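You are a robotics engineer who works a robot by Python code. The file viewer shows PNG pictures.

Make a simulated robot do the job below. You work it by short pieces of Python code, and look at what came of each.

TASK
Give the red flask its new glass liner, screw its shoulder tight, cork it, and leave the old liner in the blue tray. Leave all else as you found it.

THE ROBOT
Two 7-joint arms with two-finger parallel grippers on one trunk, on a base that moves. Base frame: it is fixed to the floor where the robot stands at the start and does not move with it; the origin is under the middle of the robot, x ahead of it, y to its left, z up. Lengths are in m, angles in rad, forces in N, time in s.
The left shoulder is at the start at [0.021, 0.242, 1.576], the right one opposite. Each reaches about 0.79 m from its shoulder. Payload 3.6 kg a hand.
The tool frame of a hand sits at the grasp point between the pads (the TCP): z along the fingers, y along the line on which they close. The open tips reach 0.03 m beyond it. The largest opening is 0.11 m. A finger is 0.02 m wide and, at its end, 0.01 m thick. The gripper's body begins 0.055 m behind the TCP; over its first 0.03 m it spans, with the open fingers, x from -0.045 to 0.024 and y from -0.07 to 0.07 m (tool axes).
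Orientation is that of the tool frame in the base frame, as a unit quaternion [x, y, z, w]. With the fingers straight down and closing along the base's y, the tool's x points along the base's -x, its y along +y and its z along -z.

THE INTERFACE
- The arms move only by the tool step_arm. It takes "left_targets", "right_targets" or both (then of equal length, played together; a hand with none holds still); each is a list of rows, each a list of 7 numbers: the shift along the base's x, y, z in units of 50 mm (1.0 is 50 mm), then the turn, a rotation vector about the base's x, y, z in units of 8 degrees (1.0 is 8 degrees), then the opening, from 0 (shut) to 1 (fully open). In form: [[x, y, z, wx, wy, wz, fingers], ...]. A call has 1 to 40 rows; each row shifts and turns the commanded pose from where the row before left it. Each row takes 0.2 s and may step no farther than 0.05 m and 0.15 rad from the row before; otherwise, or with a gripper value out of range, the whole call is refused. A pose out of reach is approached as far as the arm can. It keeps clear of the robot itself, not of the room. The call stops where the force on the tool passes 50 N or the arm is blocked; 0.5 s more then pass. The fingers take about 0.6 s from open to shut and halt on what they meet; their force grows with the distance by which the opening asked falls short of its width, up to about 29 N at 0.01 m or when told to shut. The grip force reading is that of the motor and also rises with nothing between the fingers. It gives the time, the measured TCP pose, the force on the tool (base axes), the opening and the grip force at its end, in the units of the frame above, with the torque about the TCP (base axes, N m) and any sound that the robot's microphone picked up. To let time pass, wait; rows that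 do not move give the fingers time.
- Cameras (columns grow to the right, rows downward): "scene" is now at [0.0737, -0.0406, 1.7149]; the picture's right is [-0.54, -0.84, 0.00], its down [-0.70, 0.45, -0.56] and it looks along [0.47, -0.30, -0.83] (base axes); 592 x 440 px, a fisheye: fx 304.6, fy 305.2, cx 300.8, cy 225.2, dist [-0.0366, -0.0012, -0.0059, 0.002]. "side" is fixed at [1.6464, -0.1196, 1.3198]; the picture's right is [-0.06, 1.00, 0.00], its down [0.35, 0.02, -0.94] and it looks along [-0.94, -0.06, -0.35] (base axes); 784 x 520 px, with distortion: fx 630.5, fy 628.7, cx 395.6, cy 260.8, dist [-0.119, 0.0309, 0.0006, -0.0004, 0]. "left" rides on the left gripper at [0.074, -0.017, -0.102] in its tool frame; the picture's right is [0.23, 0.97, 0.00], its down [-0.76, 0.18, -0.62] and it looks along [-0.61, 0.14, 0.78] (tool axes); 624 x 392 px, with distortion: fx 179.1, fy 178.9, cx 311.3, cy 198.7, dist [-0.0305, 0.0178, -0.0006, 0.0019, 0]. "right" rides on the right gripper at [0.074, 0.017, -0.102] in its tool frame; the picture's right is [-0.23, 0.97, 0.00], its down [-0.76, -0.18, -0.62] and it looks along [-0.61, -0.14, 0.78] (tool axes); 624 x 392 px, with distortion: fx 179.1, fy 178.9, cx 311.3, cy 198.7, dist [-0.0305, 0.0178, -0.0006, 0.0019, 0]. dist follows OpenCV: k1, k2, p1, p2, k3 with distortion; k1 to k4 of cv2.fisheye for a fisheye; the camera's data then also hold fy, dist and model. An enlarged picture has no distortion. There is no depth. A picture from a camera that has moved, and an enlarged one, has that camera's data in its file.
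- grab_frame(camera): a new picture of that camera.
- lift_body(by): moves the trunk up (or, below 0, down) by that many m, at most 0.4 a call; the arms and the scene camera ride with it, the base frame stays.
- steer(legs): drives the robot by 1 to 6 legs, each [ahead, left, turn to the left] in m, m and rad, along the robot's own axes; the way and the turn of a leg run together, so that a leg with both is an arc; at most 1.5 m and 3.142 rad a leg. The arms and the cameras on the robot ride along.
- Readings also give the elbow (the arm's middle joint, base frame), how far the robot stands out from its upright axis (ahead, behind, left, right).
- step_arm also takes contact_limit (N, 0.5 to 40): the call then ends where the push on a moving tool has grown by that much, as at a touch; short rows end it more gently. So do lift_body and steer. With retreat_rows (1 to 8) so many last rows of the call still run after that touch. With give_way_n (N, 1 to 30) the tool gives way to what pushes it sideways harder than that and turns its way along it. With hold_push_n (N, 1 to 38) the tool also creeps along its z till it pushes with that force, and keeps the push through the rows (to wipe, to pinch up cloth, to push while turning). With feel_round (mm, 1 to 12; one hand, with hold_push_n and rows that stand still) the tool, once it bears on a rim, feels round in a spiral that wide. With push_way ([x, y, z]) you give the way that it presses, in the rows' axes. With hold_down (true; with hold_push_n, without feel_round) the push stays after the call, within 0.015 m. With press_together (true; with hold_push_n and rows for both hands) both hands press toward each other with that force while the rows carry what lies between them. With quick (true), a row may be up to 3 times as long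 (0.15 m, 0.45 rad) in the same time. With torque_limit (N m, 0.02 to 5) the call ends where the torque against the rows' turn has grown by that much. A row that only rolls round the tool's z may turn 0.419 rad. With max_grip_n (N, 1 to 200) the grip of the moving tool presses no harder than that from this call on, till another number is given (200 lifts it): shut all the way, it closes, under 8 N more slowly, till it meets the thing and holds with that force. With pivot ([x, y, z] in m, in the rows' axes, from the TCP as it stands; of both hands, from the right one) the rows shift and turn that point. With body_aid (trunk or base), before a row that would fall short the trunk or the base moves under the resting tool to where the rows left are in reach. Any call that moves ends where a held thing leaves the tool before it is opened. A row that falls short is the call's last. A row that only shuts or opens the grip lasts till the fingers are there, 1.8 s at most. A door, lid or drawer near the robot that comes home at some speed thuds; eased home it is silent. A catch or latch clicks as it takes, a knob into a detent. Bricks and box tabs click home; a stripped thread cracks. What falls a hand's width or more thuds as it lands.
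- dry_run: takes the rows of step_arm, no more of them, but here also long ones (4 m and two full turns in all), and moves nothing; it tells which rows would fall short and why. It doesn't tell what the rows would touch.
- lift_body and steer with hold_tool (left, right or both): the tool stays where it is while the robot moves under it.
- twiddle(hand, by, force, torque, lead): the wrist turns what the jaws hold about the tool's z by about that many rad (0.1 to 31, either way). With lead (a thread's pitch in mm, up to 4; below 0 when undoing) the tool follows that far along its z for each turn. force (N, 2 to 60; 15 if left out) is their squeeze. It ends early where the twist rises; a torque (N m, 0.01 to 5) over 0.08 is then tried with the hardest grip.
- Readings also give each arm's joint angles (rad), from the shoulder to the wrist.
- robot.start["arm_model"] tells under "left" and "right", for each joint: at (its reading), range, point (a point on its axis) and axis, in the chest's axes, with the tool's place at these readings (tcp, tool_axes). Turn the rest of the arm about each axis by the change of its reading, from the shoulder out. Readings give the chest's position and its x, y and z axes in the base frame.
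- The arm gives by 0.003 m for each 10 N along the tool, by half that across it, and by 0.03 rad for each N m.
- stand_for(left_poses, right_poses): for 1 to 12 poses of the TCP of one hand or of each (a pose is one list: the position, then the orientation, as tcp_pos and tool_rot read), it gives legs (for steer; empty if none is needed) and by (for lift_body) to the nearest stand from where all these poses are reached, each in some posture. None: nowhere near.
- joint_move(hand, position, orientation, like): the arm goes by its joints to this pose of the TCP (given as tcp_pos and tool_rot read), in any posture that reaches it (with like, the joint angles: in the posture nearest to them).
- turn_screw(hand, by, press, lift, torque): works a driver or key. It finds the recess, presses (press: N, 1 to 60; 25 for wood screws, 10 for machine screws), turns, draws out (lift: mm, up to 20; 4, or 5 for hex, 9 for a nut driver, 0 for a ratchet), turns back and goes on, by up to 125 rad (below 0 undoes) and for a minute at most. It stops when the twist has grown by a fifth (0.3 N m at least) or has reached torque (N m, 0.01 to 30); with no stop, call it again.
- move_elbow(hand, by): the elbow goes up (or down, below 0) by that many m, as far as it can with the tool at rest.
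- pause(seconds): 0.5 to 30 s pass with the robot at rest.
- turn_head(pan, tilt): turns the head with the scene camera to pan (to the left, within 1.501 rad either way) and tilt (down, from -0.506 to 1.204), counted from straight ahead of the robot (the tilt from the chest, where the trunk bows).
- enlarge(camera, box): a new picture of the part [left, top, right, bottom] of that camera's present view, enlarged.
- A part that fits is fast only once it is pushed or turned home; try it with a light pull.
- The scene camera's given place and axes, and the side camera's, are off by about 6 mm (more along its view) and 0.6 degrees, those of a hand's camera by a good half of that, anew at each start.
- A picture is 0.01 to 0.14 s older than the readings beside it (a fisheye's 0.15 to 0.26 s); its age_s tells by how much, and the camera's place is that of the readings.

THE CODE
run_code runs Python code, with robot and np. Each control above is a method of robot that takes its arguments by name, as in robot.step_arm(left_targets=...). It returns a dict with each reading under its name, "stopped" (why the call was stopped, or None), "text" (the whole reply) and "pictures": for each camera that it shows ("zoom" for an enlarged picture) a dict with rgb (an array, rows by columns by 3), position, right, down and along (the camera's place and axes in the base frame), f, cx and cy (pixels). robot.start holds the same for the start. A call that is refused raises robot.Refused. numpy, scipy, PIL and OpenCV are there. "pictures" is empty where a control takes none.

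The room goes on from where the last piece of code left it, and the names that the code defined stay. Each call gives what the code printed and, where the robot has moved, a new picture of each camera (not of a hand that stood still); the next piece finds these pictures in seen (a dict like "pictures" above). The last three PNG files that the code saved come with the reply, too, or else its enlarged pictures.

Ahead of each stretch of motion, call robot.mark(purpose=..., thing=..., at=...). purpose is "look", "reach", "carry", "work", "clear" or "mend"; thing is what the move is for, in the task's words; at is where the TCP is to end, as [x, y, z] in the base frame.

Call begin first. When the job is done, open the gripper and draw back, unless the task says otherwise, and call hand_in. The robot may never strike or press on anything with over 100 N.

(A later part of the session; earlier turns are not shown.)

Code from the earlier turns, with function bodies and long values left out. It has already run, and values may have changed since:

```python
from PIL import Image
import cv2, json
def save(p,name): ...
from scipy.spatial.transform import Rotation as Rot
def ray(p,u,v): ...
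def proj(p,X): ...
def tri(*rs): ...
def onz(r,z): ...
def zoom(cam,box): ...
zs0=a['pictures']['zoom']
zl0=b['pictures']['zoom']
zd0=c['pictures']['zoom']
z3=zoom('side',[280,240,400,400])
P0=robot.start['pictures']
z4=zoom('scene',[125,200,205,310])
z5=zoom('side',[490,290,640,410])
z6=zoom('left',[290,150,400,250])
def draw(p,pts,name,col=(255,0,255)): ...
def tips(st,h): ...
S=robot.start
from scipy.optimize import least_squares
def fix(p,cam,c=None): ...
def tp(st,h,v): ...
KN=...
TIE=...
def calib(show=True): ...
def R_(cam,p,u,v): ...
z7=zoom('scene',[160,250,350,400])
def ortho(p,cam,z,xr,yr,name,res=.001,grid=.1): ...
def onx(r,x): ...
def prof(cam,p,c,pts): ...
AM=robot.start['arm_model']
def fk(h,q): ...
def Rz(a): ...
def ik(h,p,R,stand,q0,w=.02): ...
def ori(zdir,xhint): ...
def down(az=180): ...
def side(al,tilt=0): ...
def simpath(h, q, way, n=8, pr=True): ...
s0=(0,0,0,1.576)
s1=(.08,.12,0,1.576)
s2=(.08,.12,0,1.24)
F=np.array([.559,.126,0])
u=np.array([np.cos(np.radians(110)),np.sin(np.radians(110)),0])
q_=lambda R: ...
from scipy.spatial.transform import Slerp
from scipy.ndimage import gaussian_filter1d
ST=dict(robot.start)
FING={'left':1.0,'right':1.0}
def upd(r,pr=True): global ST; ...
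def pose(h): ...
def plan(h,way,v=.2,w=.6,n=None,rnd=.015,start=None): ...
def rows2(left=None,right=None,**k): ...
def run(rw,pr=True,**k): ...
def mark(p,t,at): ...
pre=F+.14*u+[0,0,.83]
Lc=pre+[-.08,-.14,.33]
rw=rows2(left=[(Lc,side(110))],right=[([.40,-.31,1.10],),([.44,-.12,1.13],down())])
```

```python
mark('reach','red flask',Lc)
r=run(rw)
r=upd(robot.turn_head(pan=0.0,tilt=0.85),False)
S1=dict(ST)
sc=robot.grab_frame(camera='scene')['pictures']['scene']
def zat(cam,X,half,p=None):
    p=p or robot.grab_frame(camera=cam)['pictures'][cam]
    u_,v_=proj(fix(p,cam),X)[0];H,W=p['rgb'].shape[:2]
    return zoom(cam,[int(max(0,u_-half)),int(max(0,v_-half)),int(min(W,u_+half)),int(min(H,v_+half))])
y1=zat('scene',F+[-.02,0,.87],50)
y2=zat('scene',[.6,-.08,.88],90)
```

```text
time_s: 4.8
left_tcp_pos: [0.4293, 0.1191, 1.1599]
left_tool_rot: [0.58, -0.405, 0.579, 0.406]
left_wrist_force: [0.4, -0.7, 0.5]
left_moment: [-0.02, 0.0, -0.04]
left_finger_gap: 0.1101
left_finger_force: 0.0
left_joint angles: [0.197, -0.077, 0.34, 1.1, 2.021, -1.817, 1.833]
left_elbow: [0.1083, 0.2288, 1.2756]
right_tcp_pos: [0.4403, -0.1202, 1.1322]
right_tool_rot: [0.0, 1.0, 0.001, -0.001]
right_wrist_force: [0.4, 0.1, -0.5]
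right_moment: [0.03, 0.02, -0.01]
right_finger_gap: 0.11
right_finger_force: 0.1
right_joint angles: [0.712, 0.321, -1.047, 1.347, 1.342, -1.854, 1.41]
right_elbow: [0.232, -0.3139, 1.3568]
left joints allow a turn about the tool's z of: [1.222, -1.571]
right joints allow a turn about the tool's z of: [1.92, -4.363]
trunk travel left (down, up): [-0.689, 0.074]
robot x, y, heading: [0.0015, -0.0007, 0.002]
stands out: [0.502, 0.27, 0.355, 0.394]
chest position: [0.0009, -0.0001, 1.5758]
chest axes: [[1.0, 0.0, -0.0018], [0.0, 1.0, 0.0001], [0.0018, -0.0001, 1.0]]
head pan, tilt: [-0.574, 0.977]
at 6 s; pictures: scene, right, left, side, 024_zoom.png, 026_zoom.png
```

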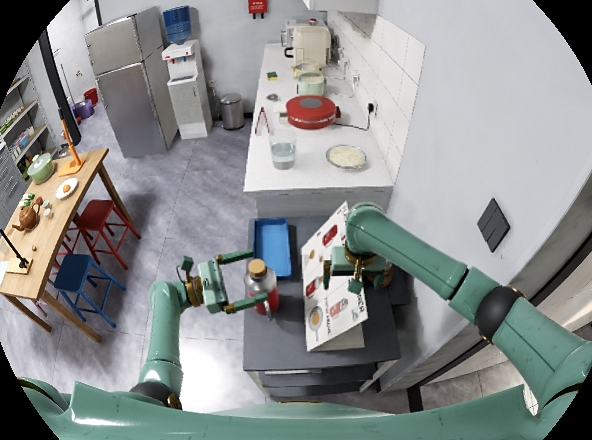

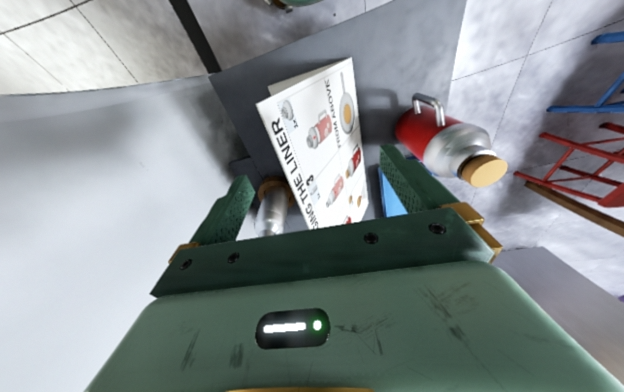

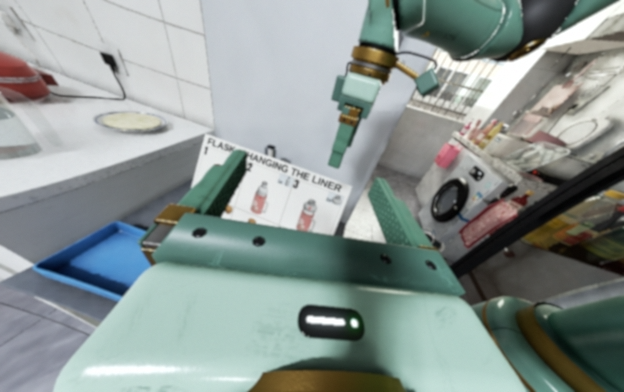

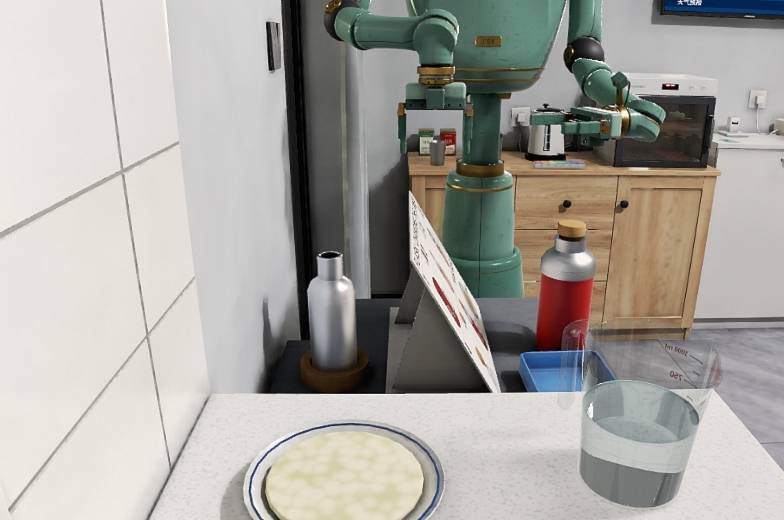

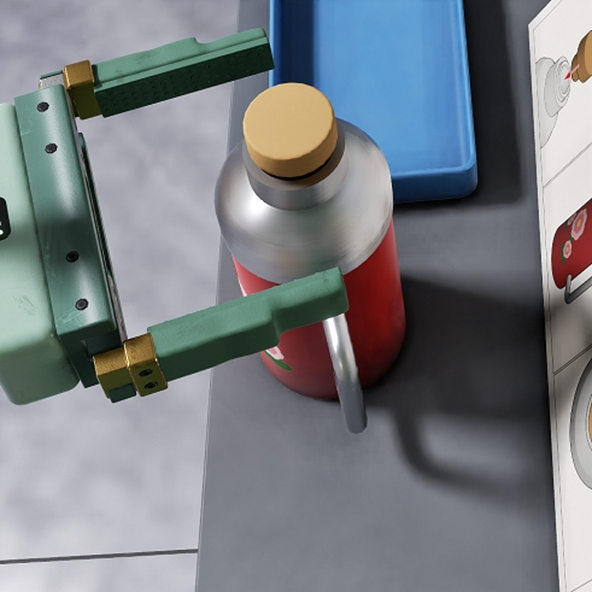

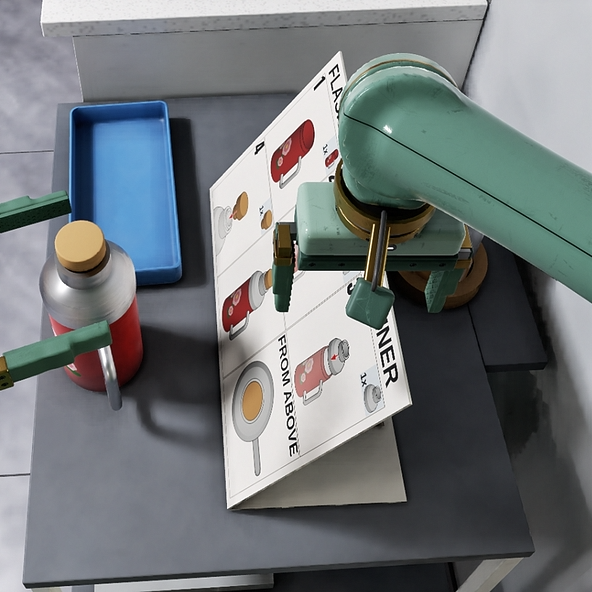

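```python
P1=dict(seen)
y3=zoom('right',[380,80,520,200])
y4=zoom('scene',[230,330,370,430])
y5=zoom('left',[170,120,370,245])
```

```text
at 6 s; pictures: 028_zoom.png, 029_zoom.png, 030_zoom.png
```

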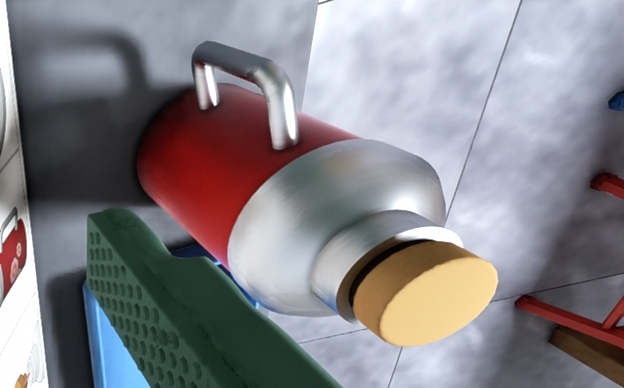

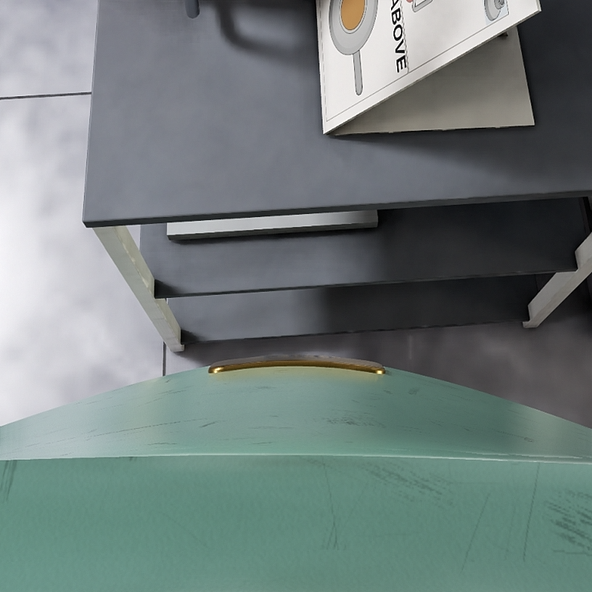

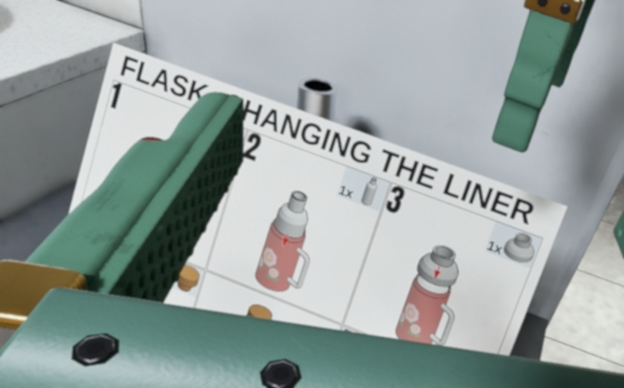

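```python
TIE[0]+=[('scene',y1,(289,123.5)),('right',y3,(437,302))]
TIE[1]+=[('left',y5,(316,86))]
TIE[2]+=[('left',y5,(113,44)),('scene',y2,(340,51))]
TIE[3]+=[('left',y5,(567,207)),('scene',y2,(411,404)),('right',P1['right'],(256,103.5))]
TIE.append([('scene',z7,(303,241)),('scene',y4,(324,133)),('left',zl0,(417,55)),('right',P1['right'],(351.5,57))])
TIE.append([('scene',zs0,(504,437)),('left',zl0,(190,11)),('right',P0['right'],(387,88)),('side',z3,(555,217)),('scene',y4,(534,124))])
KN+=[('scene',y1,(341,269),tp(S1,'left',[.008,.055,.03])),('scene',y1,(273,68),tp(S1,'left',[-.008,-.055,.03])),('left',y5,(510,147),tp(S1,'right',[0,.064,.03]))]
calib()
for n,a_,b_ in[('top att',(285,143),(322,228)),('top corner',(270,73),(322,168)),('bot corner',(204,53),(303,94)),('bot att',(209,105),(299,135))]:
    X,e=tri(R_('right',y3,*a_),R_('left',z6,*b_));d=X-F;print(n,X,e,'r',np.hypot(d[0],d[1]),'az',np.degrees(np.arctan2(d[1],d[0]))%360)
print('leg foot',onz(R_('scene',y4,176,351),0),onz(R_('scene',y4,529,328),0))
print('tray',[onz(R_('scene',y2,*uv),.783) for uv in[(70,104),(167,100),(181,267)]],onz(R_('scene',y2,182,281),.75))
print('counter',tri(R_('scene',P1['scene'],392,184),R_('side',P0['side'],209,394)),tri(R_('scene',P0['scene'],250,136),R_('side',P0['side'],209,394)))
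print('tray corner',tri(R_('scene',y2,181,267),R_('side',z5,190,266)))
```

```text
{'scene': array([ 0.0021, -0.0044, -0.0109, -0.0137, -0.0072, -0.0033]), 'side': array([ 0.0005,  0.0005, -0.0002,  0.0063, -0.0025,  0.0032]), 'left': array([-0.0031, -0.0018, -0.0045,  0.0018, -0.001 ,  0.003 ]), 'right': array([ 0.0007,  0.0008, -0.0028,  0.0009,  0.0003, -0.001 ])} 20.523189715826664
side 1.0; side 0.7; side 0.7; side 0.6; scene 0.9; scene 1.2; scene 1.5; left 0.5; 
[0.5593 0.1271 0.9998] [0.0016 0.0002 0.0013 0.0009]
[ 0.6844 -0.2895  0.9761] [0.001  0.0007 0.0006]
[ 0.811  -0.1505  1.0147] [0.0003 0.0008 0.0005 0.001 ]
[ 0.3906 -0.1701  1.0152] [0.0003 0.0006 0.0001 0.0009 0.0012 0.0006 0.0002]
[ 0.3837 -0.0204  0.7599] [0.0016 0.0014 0.0004 0.0004]
[ 0.3932 -0.2113  0.753 ] [0.0002 0.0005 0.0006 0.0003 0.0002]
top att [0.5178 0.1141 0.8837] [0.00015794988347624727, 0.00015794988347628887] r 0.042901594709787445 az 196.08429388811138
top corner [0.4773 0.0997 0.8813] [0.0001373595839456089, 0.00013735958394563868] r 0.08584677028070349 az 197.8736401611945
bot corner [0.4817 0.1035 0.7933] [0.0006025954557941654, 0.0006025954557940659] r 0.08049627469596853 az 196.2203785011154
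bot att [0.5198 0.1155 0.7833] [0.0009943210117921374, 0.0009943210117919837] r 0.040589929031077505 az 194.9232604897524
leg foot [0.3142 0.1801 0.    ] [ 0.3447 -0.3245  0.    ]
tray [array([0.9346, 0.2044, 0.783 ]), array([0.9428, 0.0638, 0.783 ]), array([0.6628, 0.0365, 0.783 ])] [0.6621 0.0361 0.75  ]
counter (array([ 1.0198, -0.3801,  0.9148]), [0.003413408594995371, 0.003413408594995482]) (array([ 1.0124, -0.3856,  0.9111]), [0.0008479064967924864, 0.0008479064967925322])
tray corner (array([0.6583, 0.0354, 0.7903]), [0.0008666213139611192, 0.0008666213139610888])
at 6 s; pictures: none, as the robot has not moved
```

```python
for z,n in((0.05,'a'),(.25,'b')):
    ortho(P0['left'],'left',z,(0,.45),(-.35,.35),'t1.png',grid=.05);ortho(P1['right'],'right',z,(0,.45),(-.35,.35),'t2.png',grid=.05)
    Image.fromarray(np.vstack([np.array(Image.open('t1.png')),np.array(Image.open('t2.png'))])).save(n+'.png')
import os;os.remove('t1.png');os.remove('t2.png')
```

```text
at 6 s; pictures: a.png, b.png
```

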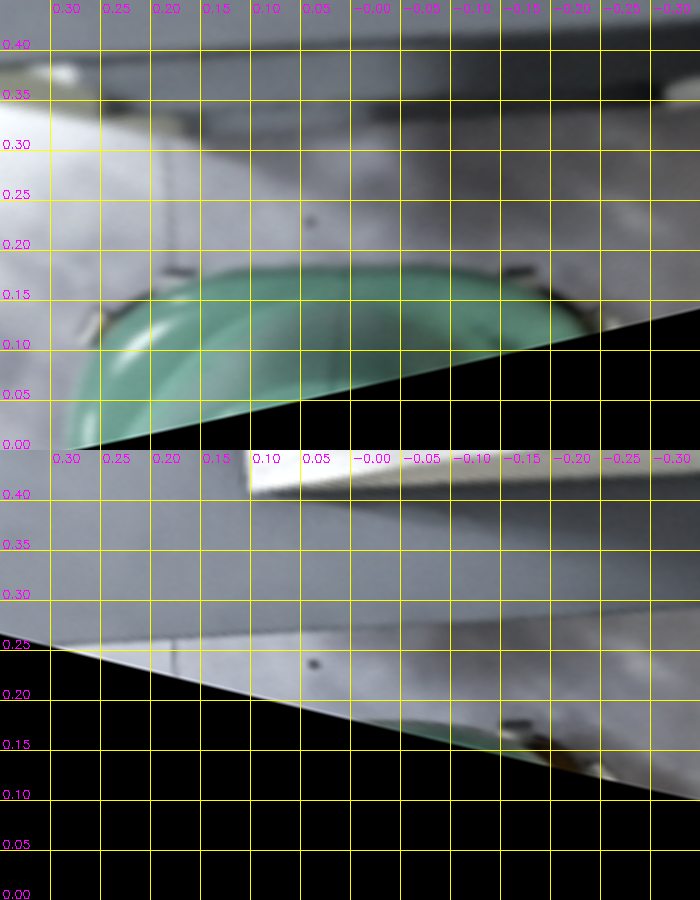

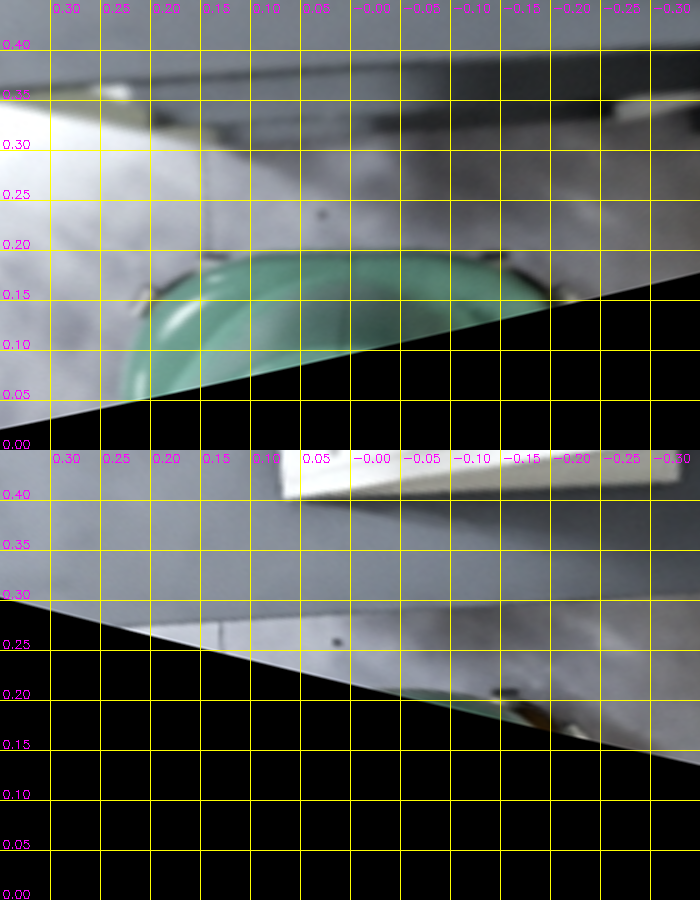

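```python
mark('reach','red flask',pre)
r=upd(robot.steer(legs=[[.078,.14,0]]))
if not r['stopped'] and np.linalg.norm(pose('left')[0][:2]-pre[:2])<.025:
    r=upd(robot.lift_body(by=-.33,hold_tool='right'))
```

```text
time_s: 12.2
left_tcp_pos: [0.4967, 0.2386, 1.1593]
left_tool_rot: [0.579, -0.405, 0.579, 0.406]
left_wrist_force: [0.1, -0.5, -0.3]
left_moment: [0.04, 0.01, -0.02]
left_finger_gap: 0.1101
left_finger_force: 0.0
left_joint angles: [0.197, -0.075, 0.34, 1.1, 2.021, -1.817, 1.833]
left_elbow: [0.1745, 0.3468, 1.2741]
right_tcp_pos: [0.5066, -0.0009, 1.131]
right_tool_rot: [0.0, 1.0, 0.001, 0.0]
right_wrist_force: [-0.8, -0.4, -0.1]
right_moment: [-0.02, 0.01, 0.0]
right_finger_gap: 0.11
right_finger_force: 0.1
right_joint angles: [0.714, 0.321, -1.047, 1.347, 1.342, -1.854, 1.41]
right_elbow: [0.2975, -0.1973, 1.3581]
trunk travel left (down, up): [-0.688, 0.075]
robot x, y, heading: [0.0649, 0.1216, 0.003]
stands out: [0.502, 0.326, 0.355, 0.394]
chest position: [0.0671, 0.1199, 1.575]
chest axes: [[1.0, 0.0, -0.0018], [0.0, 1.0, 0.0], [0.0018, 0.0, 1.0]]
head pan, tilt: [-0.002, 0.85]
stops so far: 1
stopped in leg 1: the robot was blocked (the scanner: something stands in the base's way); the commanded pose is now the measured one
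at 12 s; pictures: scene, right, left, side
```

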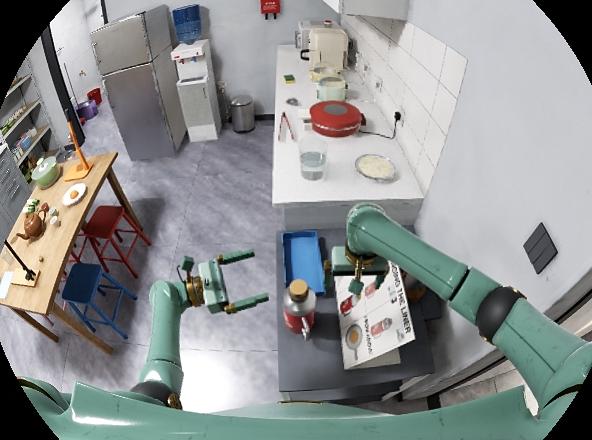

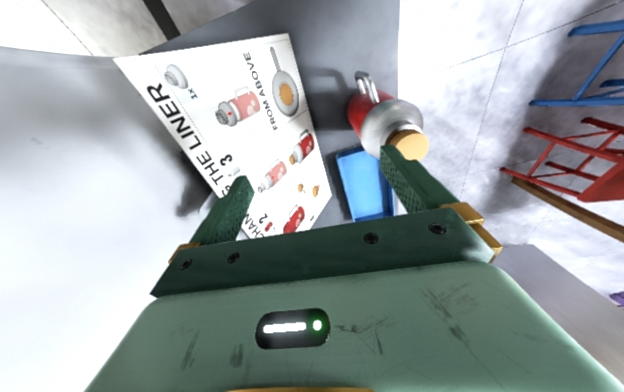

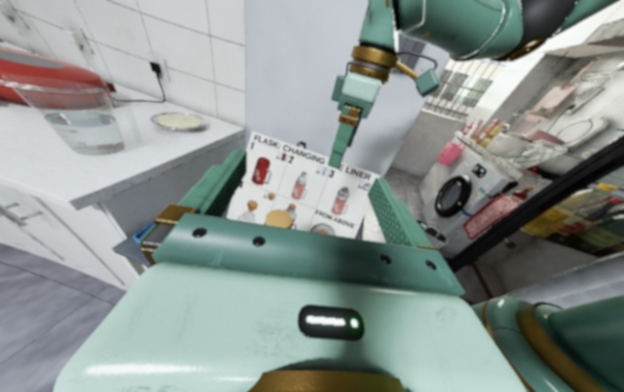

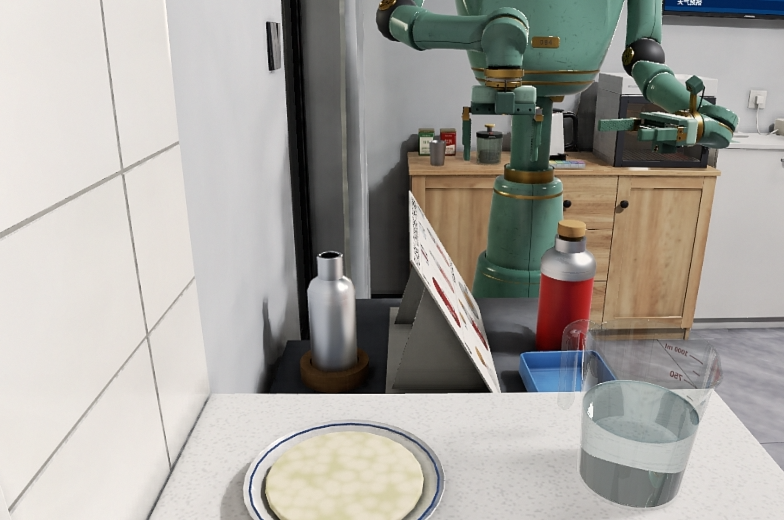

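```python
S2=dict(ST);P2=dict(seen)
y6=zoom('right',[330,55,450,175]);y7=zat('scene',F+[-.02,0,.9],45,P2['scene'])
mark('reach','red flask',pose('left')[0]+[0,0,-.33])
r=upd(robot.lift_body(by=-.33,hold_tool='right'))
```

```text
time_s: 17.5
left_tcp_pos: [0.4968, 0.2379, 0.8294]
left_tool_rot: [0.579, -0.405, 0.579, 0.406]
left_wrist_force: [-1.0, -0.7, -0.8]
left_moment: [0.02, 0.02, -0.02]
left_finger_gap: 0.1101
left_finger_force: 0.1
left_joint angles: [0.141, 0.234, -0.154, 1.264, 2.34, -1.377, 1.644]
left_elbow: [0.1659, 0.4284, 0.9411]
right_tcp_pos: [0.5063, -0.0008, 1.131]
right_tool_rot: [0.0, 1.0, 0.001, 0.0]
right_wrist_force: [-0.3, -0.2, -0.7]
right_moment: [0.0, 0.0, 0.0]
right_finger_gap: 0.11
right_finger_force: 0.1
right_joint angles: [1.587, 0.527, -1.213, 1.841, 2.515, -2.429, 2.236]
right_elbow: [0.405, -0.2566, 1.2277]
trunk travel left (down, up): [-0.358, 0.405]
robot x, y, heading: [0.065, 0.1216, 0.003]
stands out: [0.502, 0.326, 0.369, 0.443]
chest position: [0.1031, 0.1206, 1.2445]
chest axes: [[0.9949, 0.0, -0.1006], [0.0, 1.0, 0.0], [0.1006, 0.0, 0.9949]]
head pan, tilt: [-0.002, 0.85]
stops so far: 1
at 17 s; pictures: scene, left, side, 033_zoom.png, 034_zoom.png
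```

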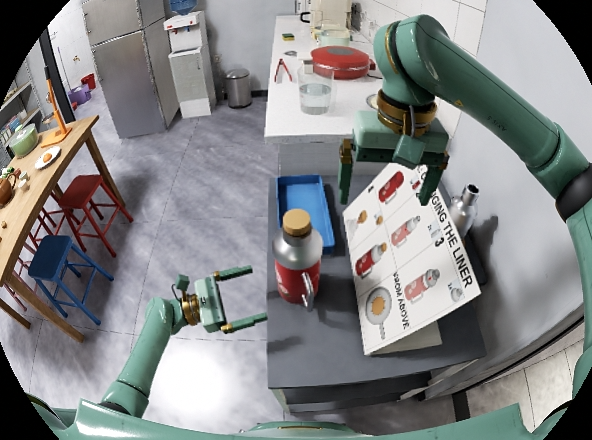

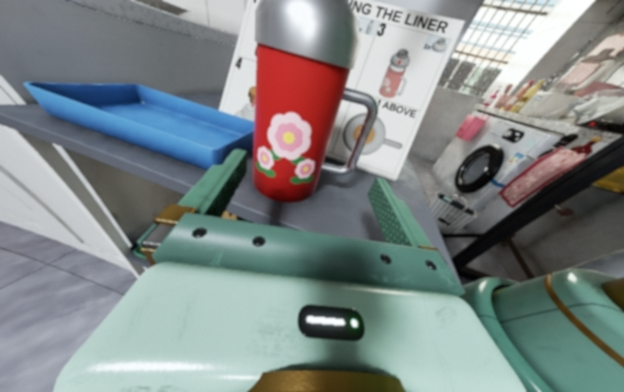

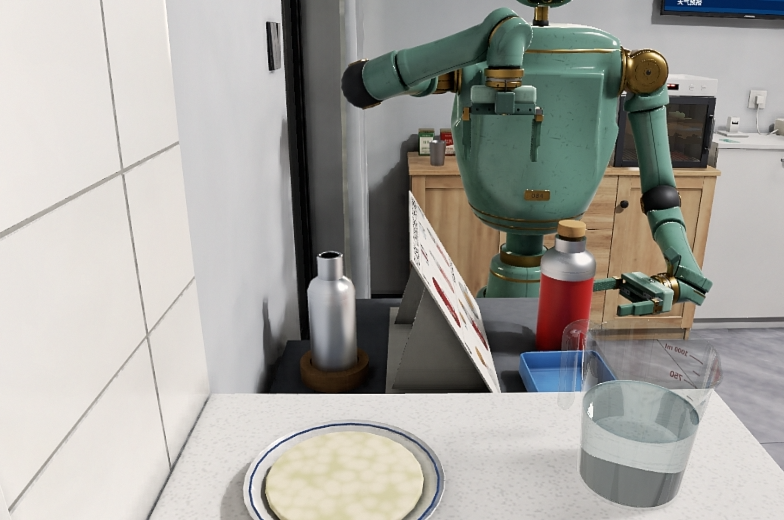

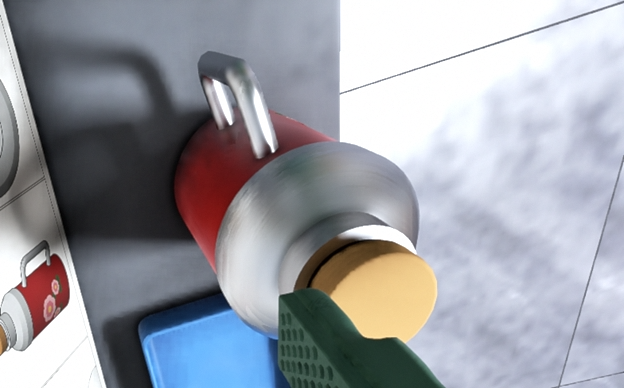

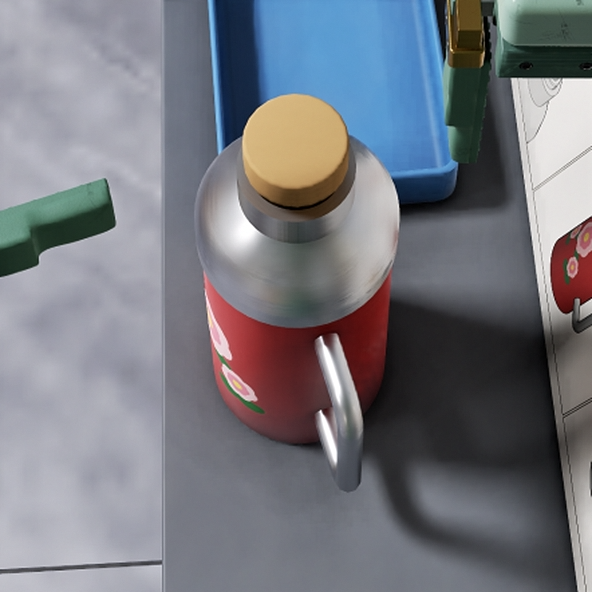

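```python
S3=dict(ST);P3=dict(seen)
def circ(c,r,z,n=48):
    a=np.linspace(0,2*np.pi,n,endpoint=False);return np.stack([c[0]+r*np.cos(a),c[1]+r*np.sin(a),np.full(n,z)],1)
def flaskpts(c):return np.vstack([circ(c,.0465,.75),circ(c,.0465,.83),circ(c,.05,.905),circ(c,.028,.973),circ(c,.0245,1.0)])
def draw(p,pts,name,col=(0,255,255),rad=16):
    im=np.ascontiguousarray(np.asarray(p['rgb']).astype(np.uint8)).copy()
    for u_,v_ in proj(p,pts):
        if abs(u_)<5000 and abs(v_)<5000: cv2.circle(im,(int(round(u_*16)),int(round(v_*16))),rad,col,-1,cv2.LINE_AA,4)
    Image.fromarray(im).save(name)
x1=zoom('left',[200,0,420,230]);x2=zat('scene',F+[-.02,.03,.86],70,P3['scene'])
draw(fix(x1,'left'),np.vstack([flaskpts(F),tips(S3,'left')]),'a.png')
draw(fix(x2,'scene'),np.vstack([flaskpts(F),tips(S3,'left')]),'b.png')
draw(fix(y6,'right'),np.vstack([flaskpts(F),tips(S2,'right')]),'c.png')
```

```text
at 17 s; pictures: a.png, b.png, c.png
```

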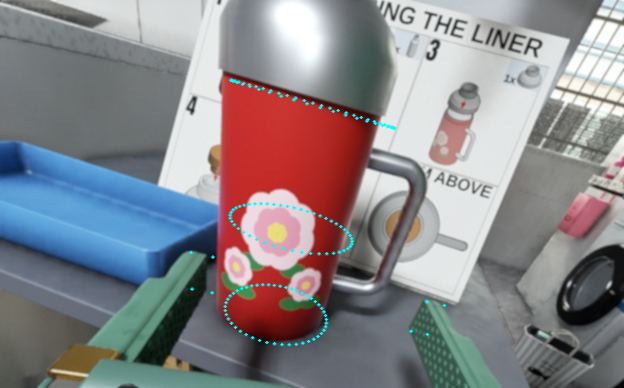

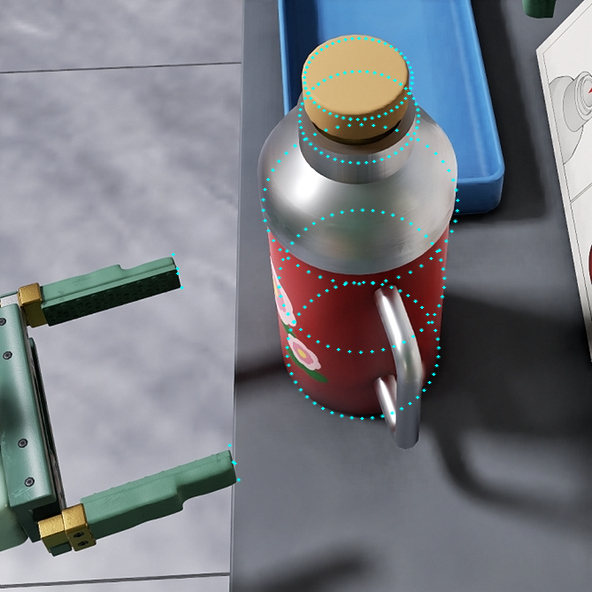

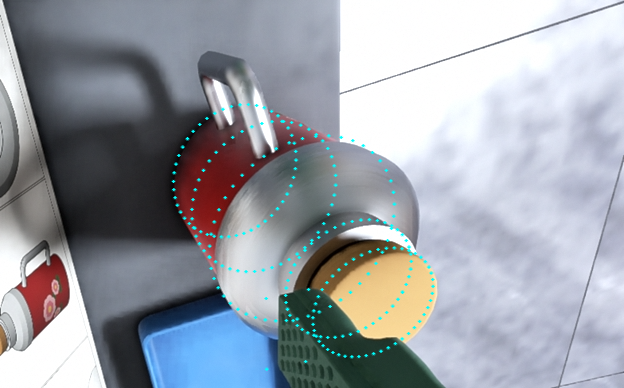

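```python
fl1=zoom('left',[190,130,294,195]);fl2=zoom('left',[335,160,439,225]);fr1=zoom('right',[190,160,294,225]);fr2=zoom('right',[335,125,439,190])
def tile(ps,name,cols=2):
    ims=[np.asarray(p['rgb'] if isinstance(p,dict) else p).astype(np.uint8) for p in ps]
    H=max(i.shape[0] for i in ims);W=max(i.shape[1] for i in ims);rows=(len(ims)+cols-1)//cols
    o=np.zeros((H*rows,W*cols,3),np.uint8)
    for k,i in enumerate(ims):o[k//cols*H:k//cols*H+i.shape[0],k%cols*W:k%cols*W+i.shape[1]]=i
    Image.fromarray(o).save(name);print('tile',W,H)
tile([fl1,fl2,fr1,fr2],'a.png')
for p,h in((fl1,'left'),(fl2,'left'),(fr1,'right'),(fr2,'right')):
    print(h,np.round(proj(p,[tp(S3,h,[x,s*.055,.03]) for s in(-1,1) for x in(.008,-.008)]),1).tolist())
```

```text
tile 624 388
left [[328.5, 121.5], [328.6, 227.2], [1102.0, 285.9], [1056.2, 371.8]]
left [[-537.7, -59.3], [-537.7, 46.9], [239.2, 105.8], [193.2, 192.2]]
right [[345.5, 99.5], [391.4, 185.8], [1119.3, -62.8], [1119.3, 43.3]]
right [[-520.6, 308.2], [-474.5, 394.9], [256.7, 145.2], [256.7, 251.8]]
at 17 s; pictures: a.png
```

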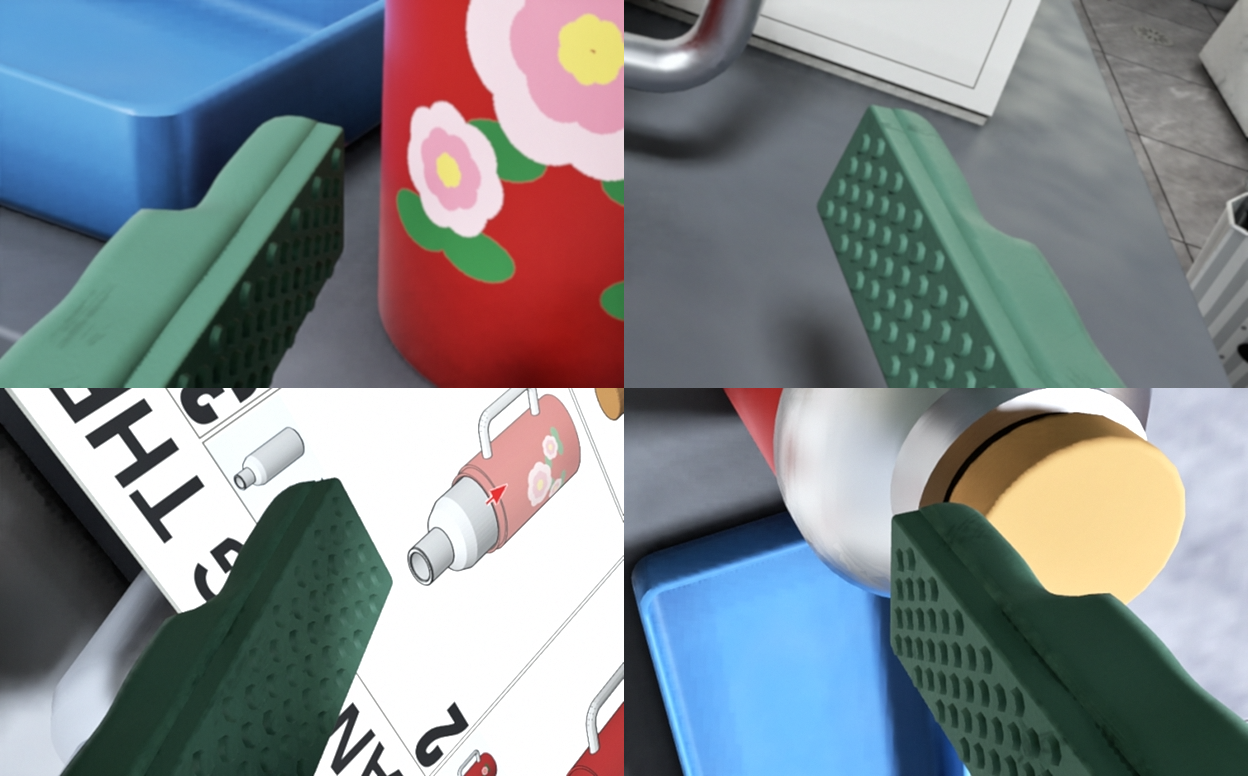

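```python
KN=KN[:8]
for p,h,s,a_,b_ in((fl1,'left',-1,(343,127),(343,249)),(fl2,'left',1,(247,105),(193,207)),(fr1,'right',-1,(336,91),(392,193)),(fr2,'right',1,(268,127),(268,254))):
    KN+=[(h,p,a_,tp(S3,h,[.0095,s*.0557,.03])),(h,p,b_,tp(S3,h,[-.0095,s*.0557,.03]))]
KN+=[('scene',x2,(230,450),tp(S3,'left',[.0095,.0557,.03])),('scene',x2,(180,287),tp(S3,'left',[-.0095,-.0557,.03]))]
TIE[0]=TIE[0][:4]+[('scene',x2,(356,75)),('scene',y7,(296,141))]
TIE[3]+=[('left',x1,(570,38)),('right',P2['right'],(112,58))]
TIE[4]+=[('left',fl2,(367,117)),('right',P2['right'],(288.5,33))]
calib()
def sil(obs,x0):
    """obs: (cam,pic,uv,radius index); fits vertical axis and radii"""
    def f(x):
        o_=[]
        for cam,p,uv,k in obs:
            o,d=R_(cam,p,*uv);n=np.array([-d[1],d[0]])/np.hypot(d[0],d[1]);o_.append(abs(n@(x[:2]-o[:2]))-x[2+k])
        return o_
    s=least_squares(f,x0);print(s.x,np.round(s.fun*1000,1));return s.x
ob=[('left',x1,(223,90),0),('left',x1,(374,135),0),('left',fl1,(380,280),0),('left',x1,(343,255),0),
    ('scene',x2,(258,172),1),('scene',x2,(458,168),1),('scene',y7,(194,220),1),('scene',y7,(400,215),1),
    ('side',zd0,(310,170),1),('side',zd0,(456,175),1),('side',z5,(268,100),0),('side',z5,(494,80),0),('left',x1,(219,65),1),('left',x1,(389,110),1)]
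xx=sil(ob,[.559,.126,.0465,.05]);F=np.array([xx[0],xx[1],0])
draw(fix(x1,'left'),np.vstack([flaskpts(F),tips(S3,'left')]),'a.png')
draw(fix(x2,'scene'),np.vstack([flaskpts(F),tips(S3,'left')]),'b.png')
for n,a_,b_ in[('top corner',(413,172),(406,343)),('bot corner',(376,283),(407,436))]:
    X,e=tri(R_('left',x1,*a_),R_('scene',x2,*b_));d=X-F;print(n,X,e,'r',np.hypot(d[0],d[1]),'az',np.degrees(np.arctan2(d[1],d[0]))%360)
```

```text
{'scene': array([ 0.0025, -0.0048, -0.0106, -0.0138, -0.0078, -0.0027]), 'side': array([ 0.0003,  0.0013, -0.0013,  0.0066, -0.0025,  0.0038]), 'left': array([-0.0002, -0.0009, -0.0036,  0.002 , -0.0083,  0.0059]), 'right': array([-0.0012,  0.0005,  0.0001,  0.0003,  0.0051,  0.0012])} 44.29537572616837
side 1.4; side 0.6; side 0.8; side 0.9; scene 0.9; scene 0.7; scene 1.6; left 1.8; left 0.3; left 0.2; left 0.4; left 0.6; right 0.5; right 0.3; right 0.4; right 0.6; scene 1.2; scene 0.6; 
[0.5609 0.127  0.9993] [0.0019 0.0006 0.0016 0.0011 0.0005 0.0009]
[ 0.6853 -0.2896  0.9757] [0.0012 0.0008 0.0008]
[ 0.8119 -0.1506  1.0145] [0.0005 0.0007 0.0002 0.001 ]
[ 0.3916 -0.1702  1.0147] [0.0005 0.0008 0.001  0.0021 0.0003 0.0006 0.0006 0.0028 0.0003]
[ 0.3856 -0.0197  0.7556] [0.0021 0.0013 0.0003 0.0003 0.0007 0.0013]
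[ 0.3939 -0.2115  0.7523] [0.0002 0.0007 0.0007 0.0006 0.0005]
[0.5631 0.127  0.0476 0.0501] [-0.  -1.5  0.5  1.3 -0.5  0.   0.7 -0.5  0.1  0.   0.3 -0.6 -0.1  0.4]
top corner [0.4882 0.1029 0.8837] [0.0005554012143856505, 0.0005554012143857063] r 0.07869464507356876 az 197.83405347462536
bot corner [0.4821 0.1005 0.7968] [0.0015567487140995383, 0.00155674871409949] r 0.08517519397143299 az 198.10123730399857
at 17 s; pictures: a.png, b.png
```

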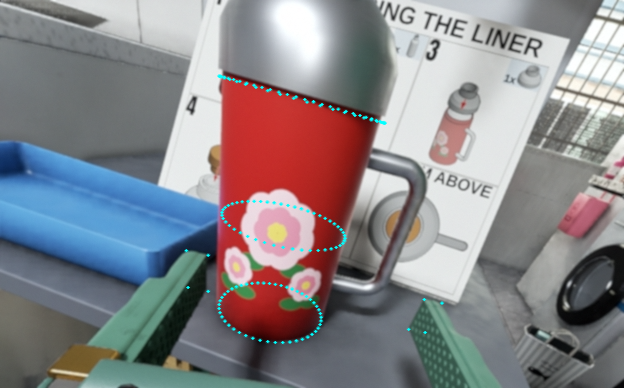

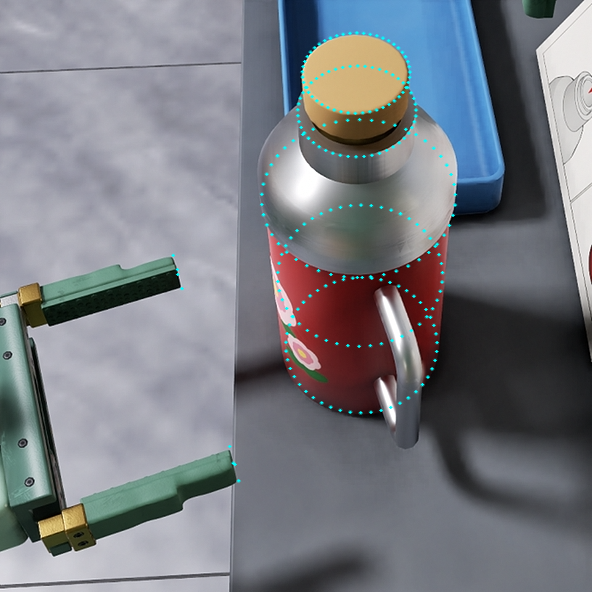

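```python
F=np.array([.5625,.127,0]);Z=lambda z:np.array([0,0,z])
Lg=F+.008*u+Z(.832)
rw=rows2(left=[(F+.092*u+Z(.832),side(110)),(Lg,)],right=[(F+Z(1.065),down(),.75),(F+Z(1.0105),)],v=.1,rnd=.01)
print(len(rw['left_targets']),robot.dry_run(**rw)['text'])
mark('reach','red flask and its cork',Lg)
r=run(rw)
w1=zoom('right',[215,90,425,240]);w2=zat('side',F+Z(.98),45,r['pictures']['side'])
draw(fix(w1,'right'),np.vstack([flaskpts(F),tips(ST,'right')]),'a.png');save(w2,'b.png')
```

```text
12 every row is in reach
time_s: 20.3
left_tcp_pos: [0.5593, 0.1345, 0.8332]
left_tool_rot: [0.58, -0.405, 0.579, 0.406]
left_wrist_force: [0.6, 0.0, 0.2]
left_moment: [0.03, -0.02, 0.0]
left_finger_gap: 0.1101
left_finger_force: 0.0
left_joint angles: [0.374, 0.024, -0.239, 0.99, 2.194, -1.241, 1.546]
left_elbow: [0.2366, 0.3604, 0.9517]
right_tcp_pos: [0.5632, 0.1283, 1.0094]
right_tool_rot: [0.0, 1.0, -0.002, 0.001]
right_wrist_force: [0.8, -0.5, -0.2]
right_moment: [0.03, 0.0, 0.01]
right_finger_gap: 0.0837
right_finger_force: 0.0
right_joint angles: [1.306, 0.066, -1.173, 1.332, 1.951, -2.299, 1.974]
right_elbow: [0.4215, -0.1157, 1.1398]
left joints allow a turn about the tool's z of: [3.491, -1.745]
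right joints allow a turn about the tool's z of: [1.745, -5.236]
trunk travel left (down, up): [-0.358, 0.405]
robot x, y, heading: [0.065, 0.1216, 0.003]
stands out: [0.564, 0.326, 0.3, 0.307]
chest position: [0.1031, 0.1206, 1.2447]
chest axes: [[0.9949, 0.0, -0.1005], [0.0, 1.0, -0.0001], [0.1005, 0.0001, 0.9949]]
head pan, tilt: [-0.002, 0.85]
stops so far: 1
Traceback (most recent call last):
  File "code18", line 7, in <module>
    w1=zoom('right',[215,90,425,240]);w2=zat('side',F+Z(.98),45,r['pictures']['side'])
                                                                ~~~~~~~~~~~~~^^^^^^^^
KeyError: 'side'
at 20 s; pictures: scene, right, left, side, 045_zoom.png
```

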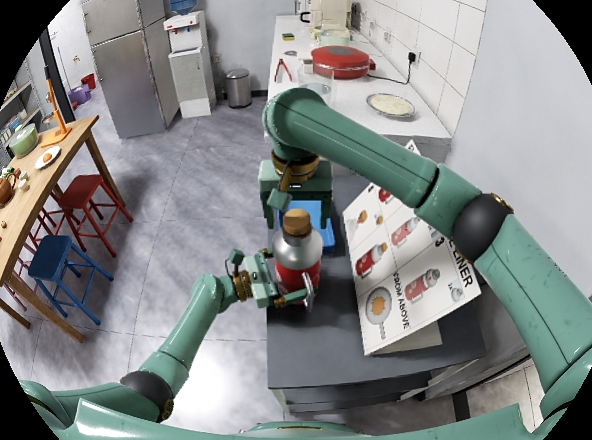

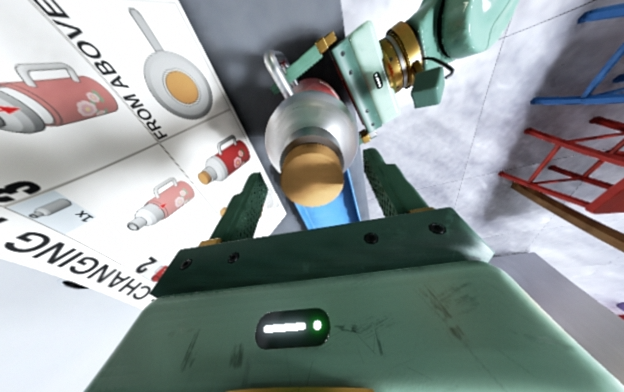

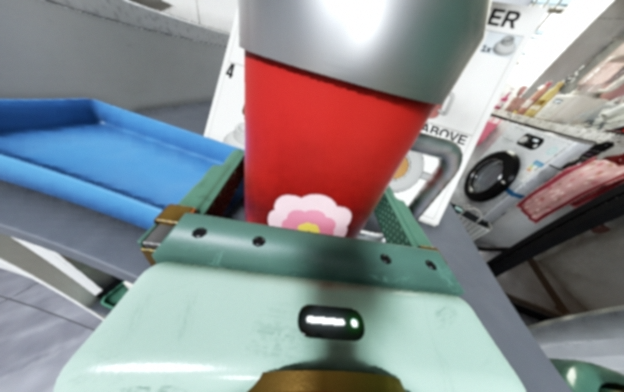

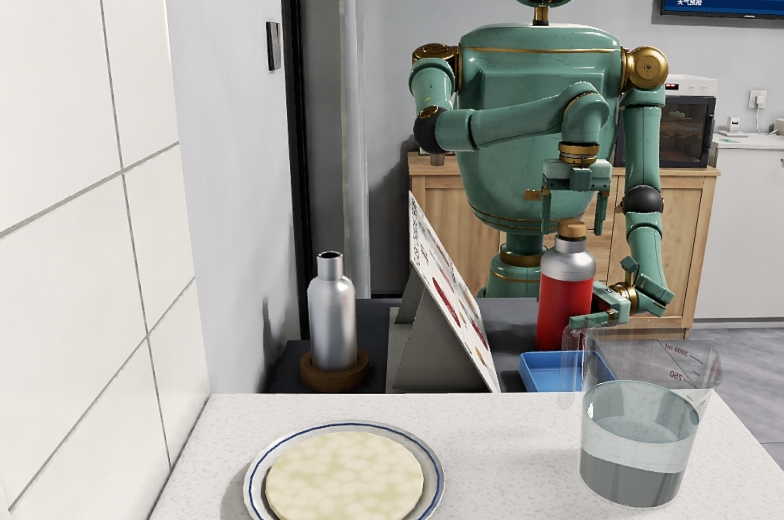

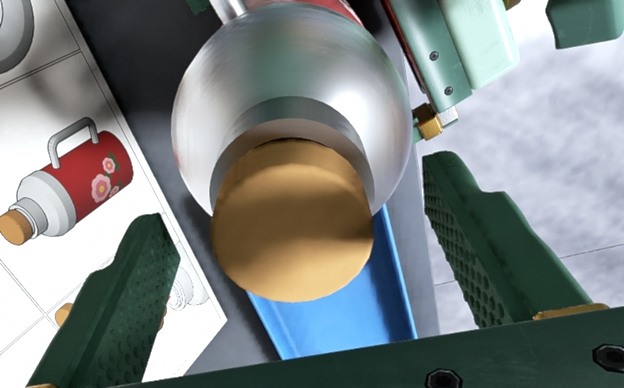

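```python
S4=dict(ST);P4=dict(seen)
w2=zat('side',F+Z(.98),45,P4['side']);w3=zoom('left',[160,0,520,240])
draw(fix(w1,'right'),np.vstack([flaskpts(F),tips(ST,'right')]),'a.png');draw(fix(w2,'side'),np.vstack([flaskpts(F),tips(ST,'right')]),'b.png')
draw(fix(w3,'left'),np.vstack([flaskpts(F),circ(F,.0475,.88),tips(ST,'left')]),'c.png')
```

```text
at 20 s; pictures: a.png, b.png, c.png
```

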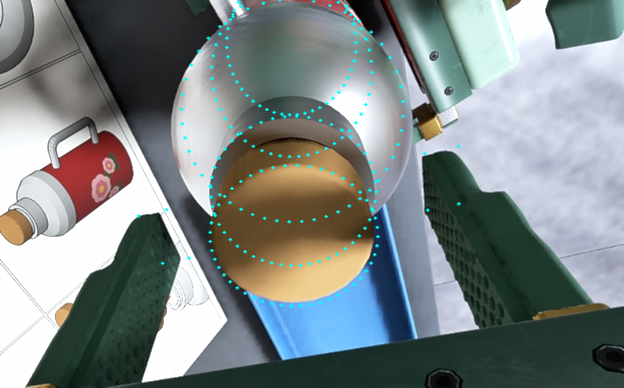

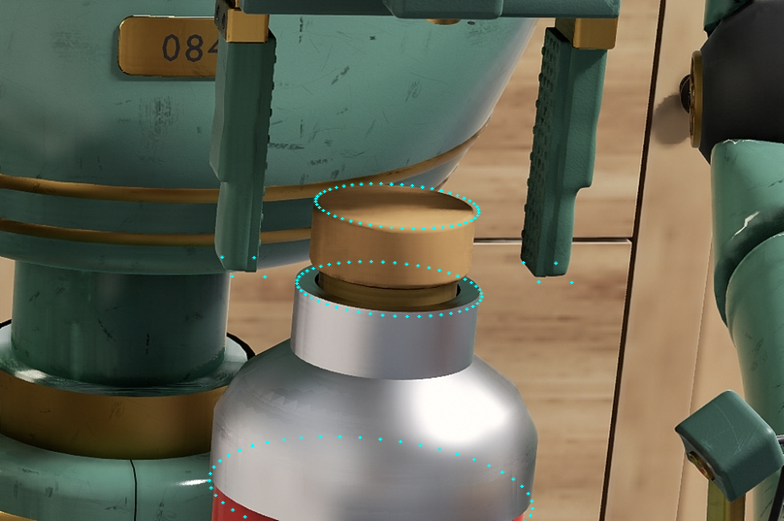

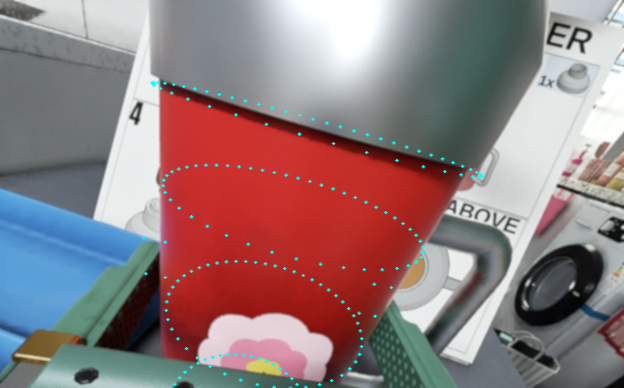

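```python
def grip(h,g,n=1,**k):return run({h+'_targets':[[0,0,0,0,0,0,g]]*n},False,**k)
def st(tag=''):
    print(tag,'t',ST['time_s'],'stop:',ST['stopped'])
    for h in('left','right'):print('  ',h,ST[h+'_tcp_pos'],ST[h+'_tool_rot'],'F',ST[h+'_wrist_force'],'M',ST[h+'_moment'],'gap',ST[h+'_finger_gap'],ST[h+'_finger_force'],'q7',ST[h+'_joint angles'][6],'elb',ST[h+'_elbow'])
    for l in ST['text'].split('\n'):
        if not l.startswith(('time_s','left_','right_','trunk tr','robot x','stands','chest','head','stops so','left joints','right joints')):print('   >',l)
mark('reach','red flask and its cork',F+Z(1.01))
run({'left_targets':[[0,0,0,0,0,0,0]]*3,'right_targets':[[-.007,-.017,0,0,0,0,.6],[-.007,-.017,0,0,0,0,.52],[0,0,0,0,0,0,.5]]},False);st('left shut')
grip('right',0);st('right shut')
mark('work','cork',F+Z(1.06))
p,R=pose('right')
run({'right_targets':plan('right',[(p+Z(.05),Rz(.25)@R)],v=.025)},False,contact_limit=35);st('pulled')
w4=zat('side',F+Z(1.0),45,P4['side']);w5=zoom('right',[215,70,425,220])
```

```text
left shut t 21.9 stop: None
   left [0.5594, 0.1347, 0.8329] [0.581, -0.404, 0.579, 0.406] F [-0.8, 0.0, -0.2] M [0.05, 0.07, 0.03] gap 0.0953 28.7 q7 1.548 elb [0.2366, 0.3604, 0.9517]
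   right [0.5624, 0.1258, 1.0098] [0.0, 1.0, -0.002, 0.001] F [0.0, -0.2, -0.7] M [0.01, 0.03, 0.01] gap 0.0568 0.0 q7 1.979 elb [0.4209, -0.122, 1.1434]
right shut t 23.6 stop: None
   left [0.5596, 0.1347, 0.833] [0.58, -0.405, 0.578, 0.407] F [0.1, -2.0, -0.1] M [-0.09, -0.13, -0.01] gap 0.0953 28.8 q7 1.548 elb [0.2366, 0.3604, 0.9517]
   right [0.5619, 0.1251, 1.0107] [0.0, 1.0, -0.002, 0.001] F [0.6, 0.6, 0.6] M [0.03, -0.02, 0.03] gap 0.0475 28.8 q7 1.981 elb [0.4161, -0.1185, 1.1437]
pulled t 26.5 stop: None
   left [0.5596, 0.1348, 0.8329] [0.58, -0.404, 0.579, 0.407] F [-0.7, 0.6, -0.4] M [0.03, -0.03, -0.01] gap 0.0953 29.2 q7 1.546 elb [0.2366, 0.3604, 0.9517]
   right [0.5618, 0.1254, 1.0614] [-0.126, 0.992, -0.001, 0.0] F [0.6, -0.3, 0.8] M [0.0, 0.01, 0.0] gap 0.0475 29.1 q7 1.826 elb [0.4282, -0.1233, 1.1745]
at 27 s; pictures: scene, right, left, side, 052_zoom.png, 053_zoom.png
```

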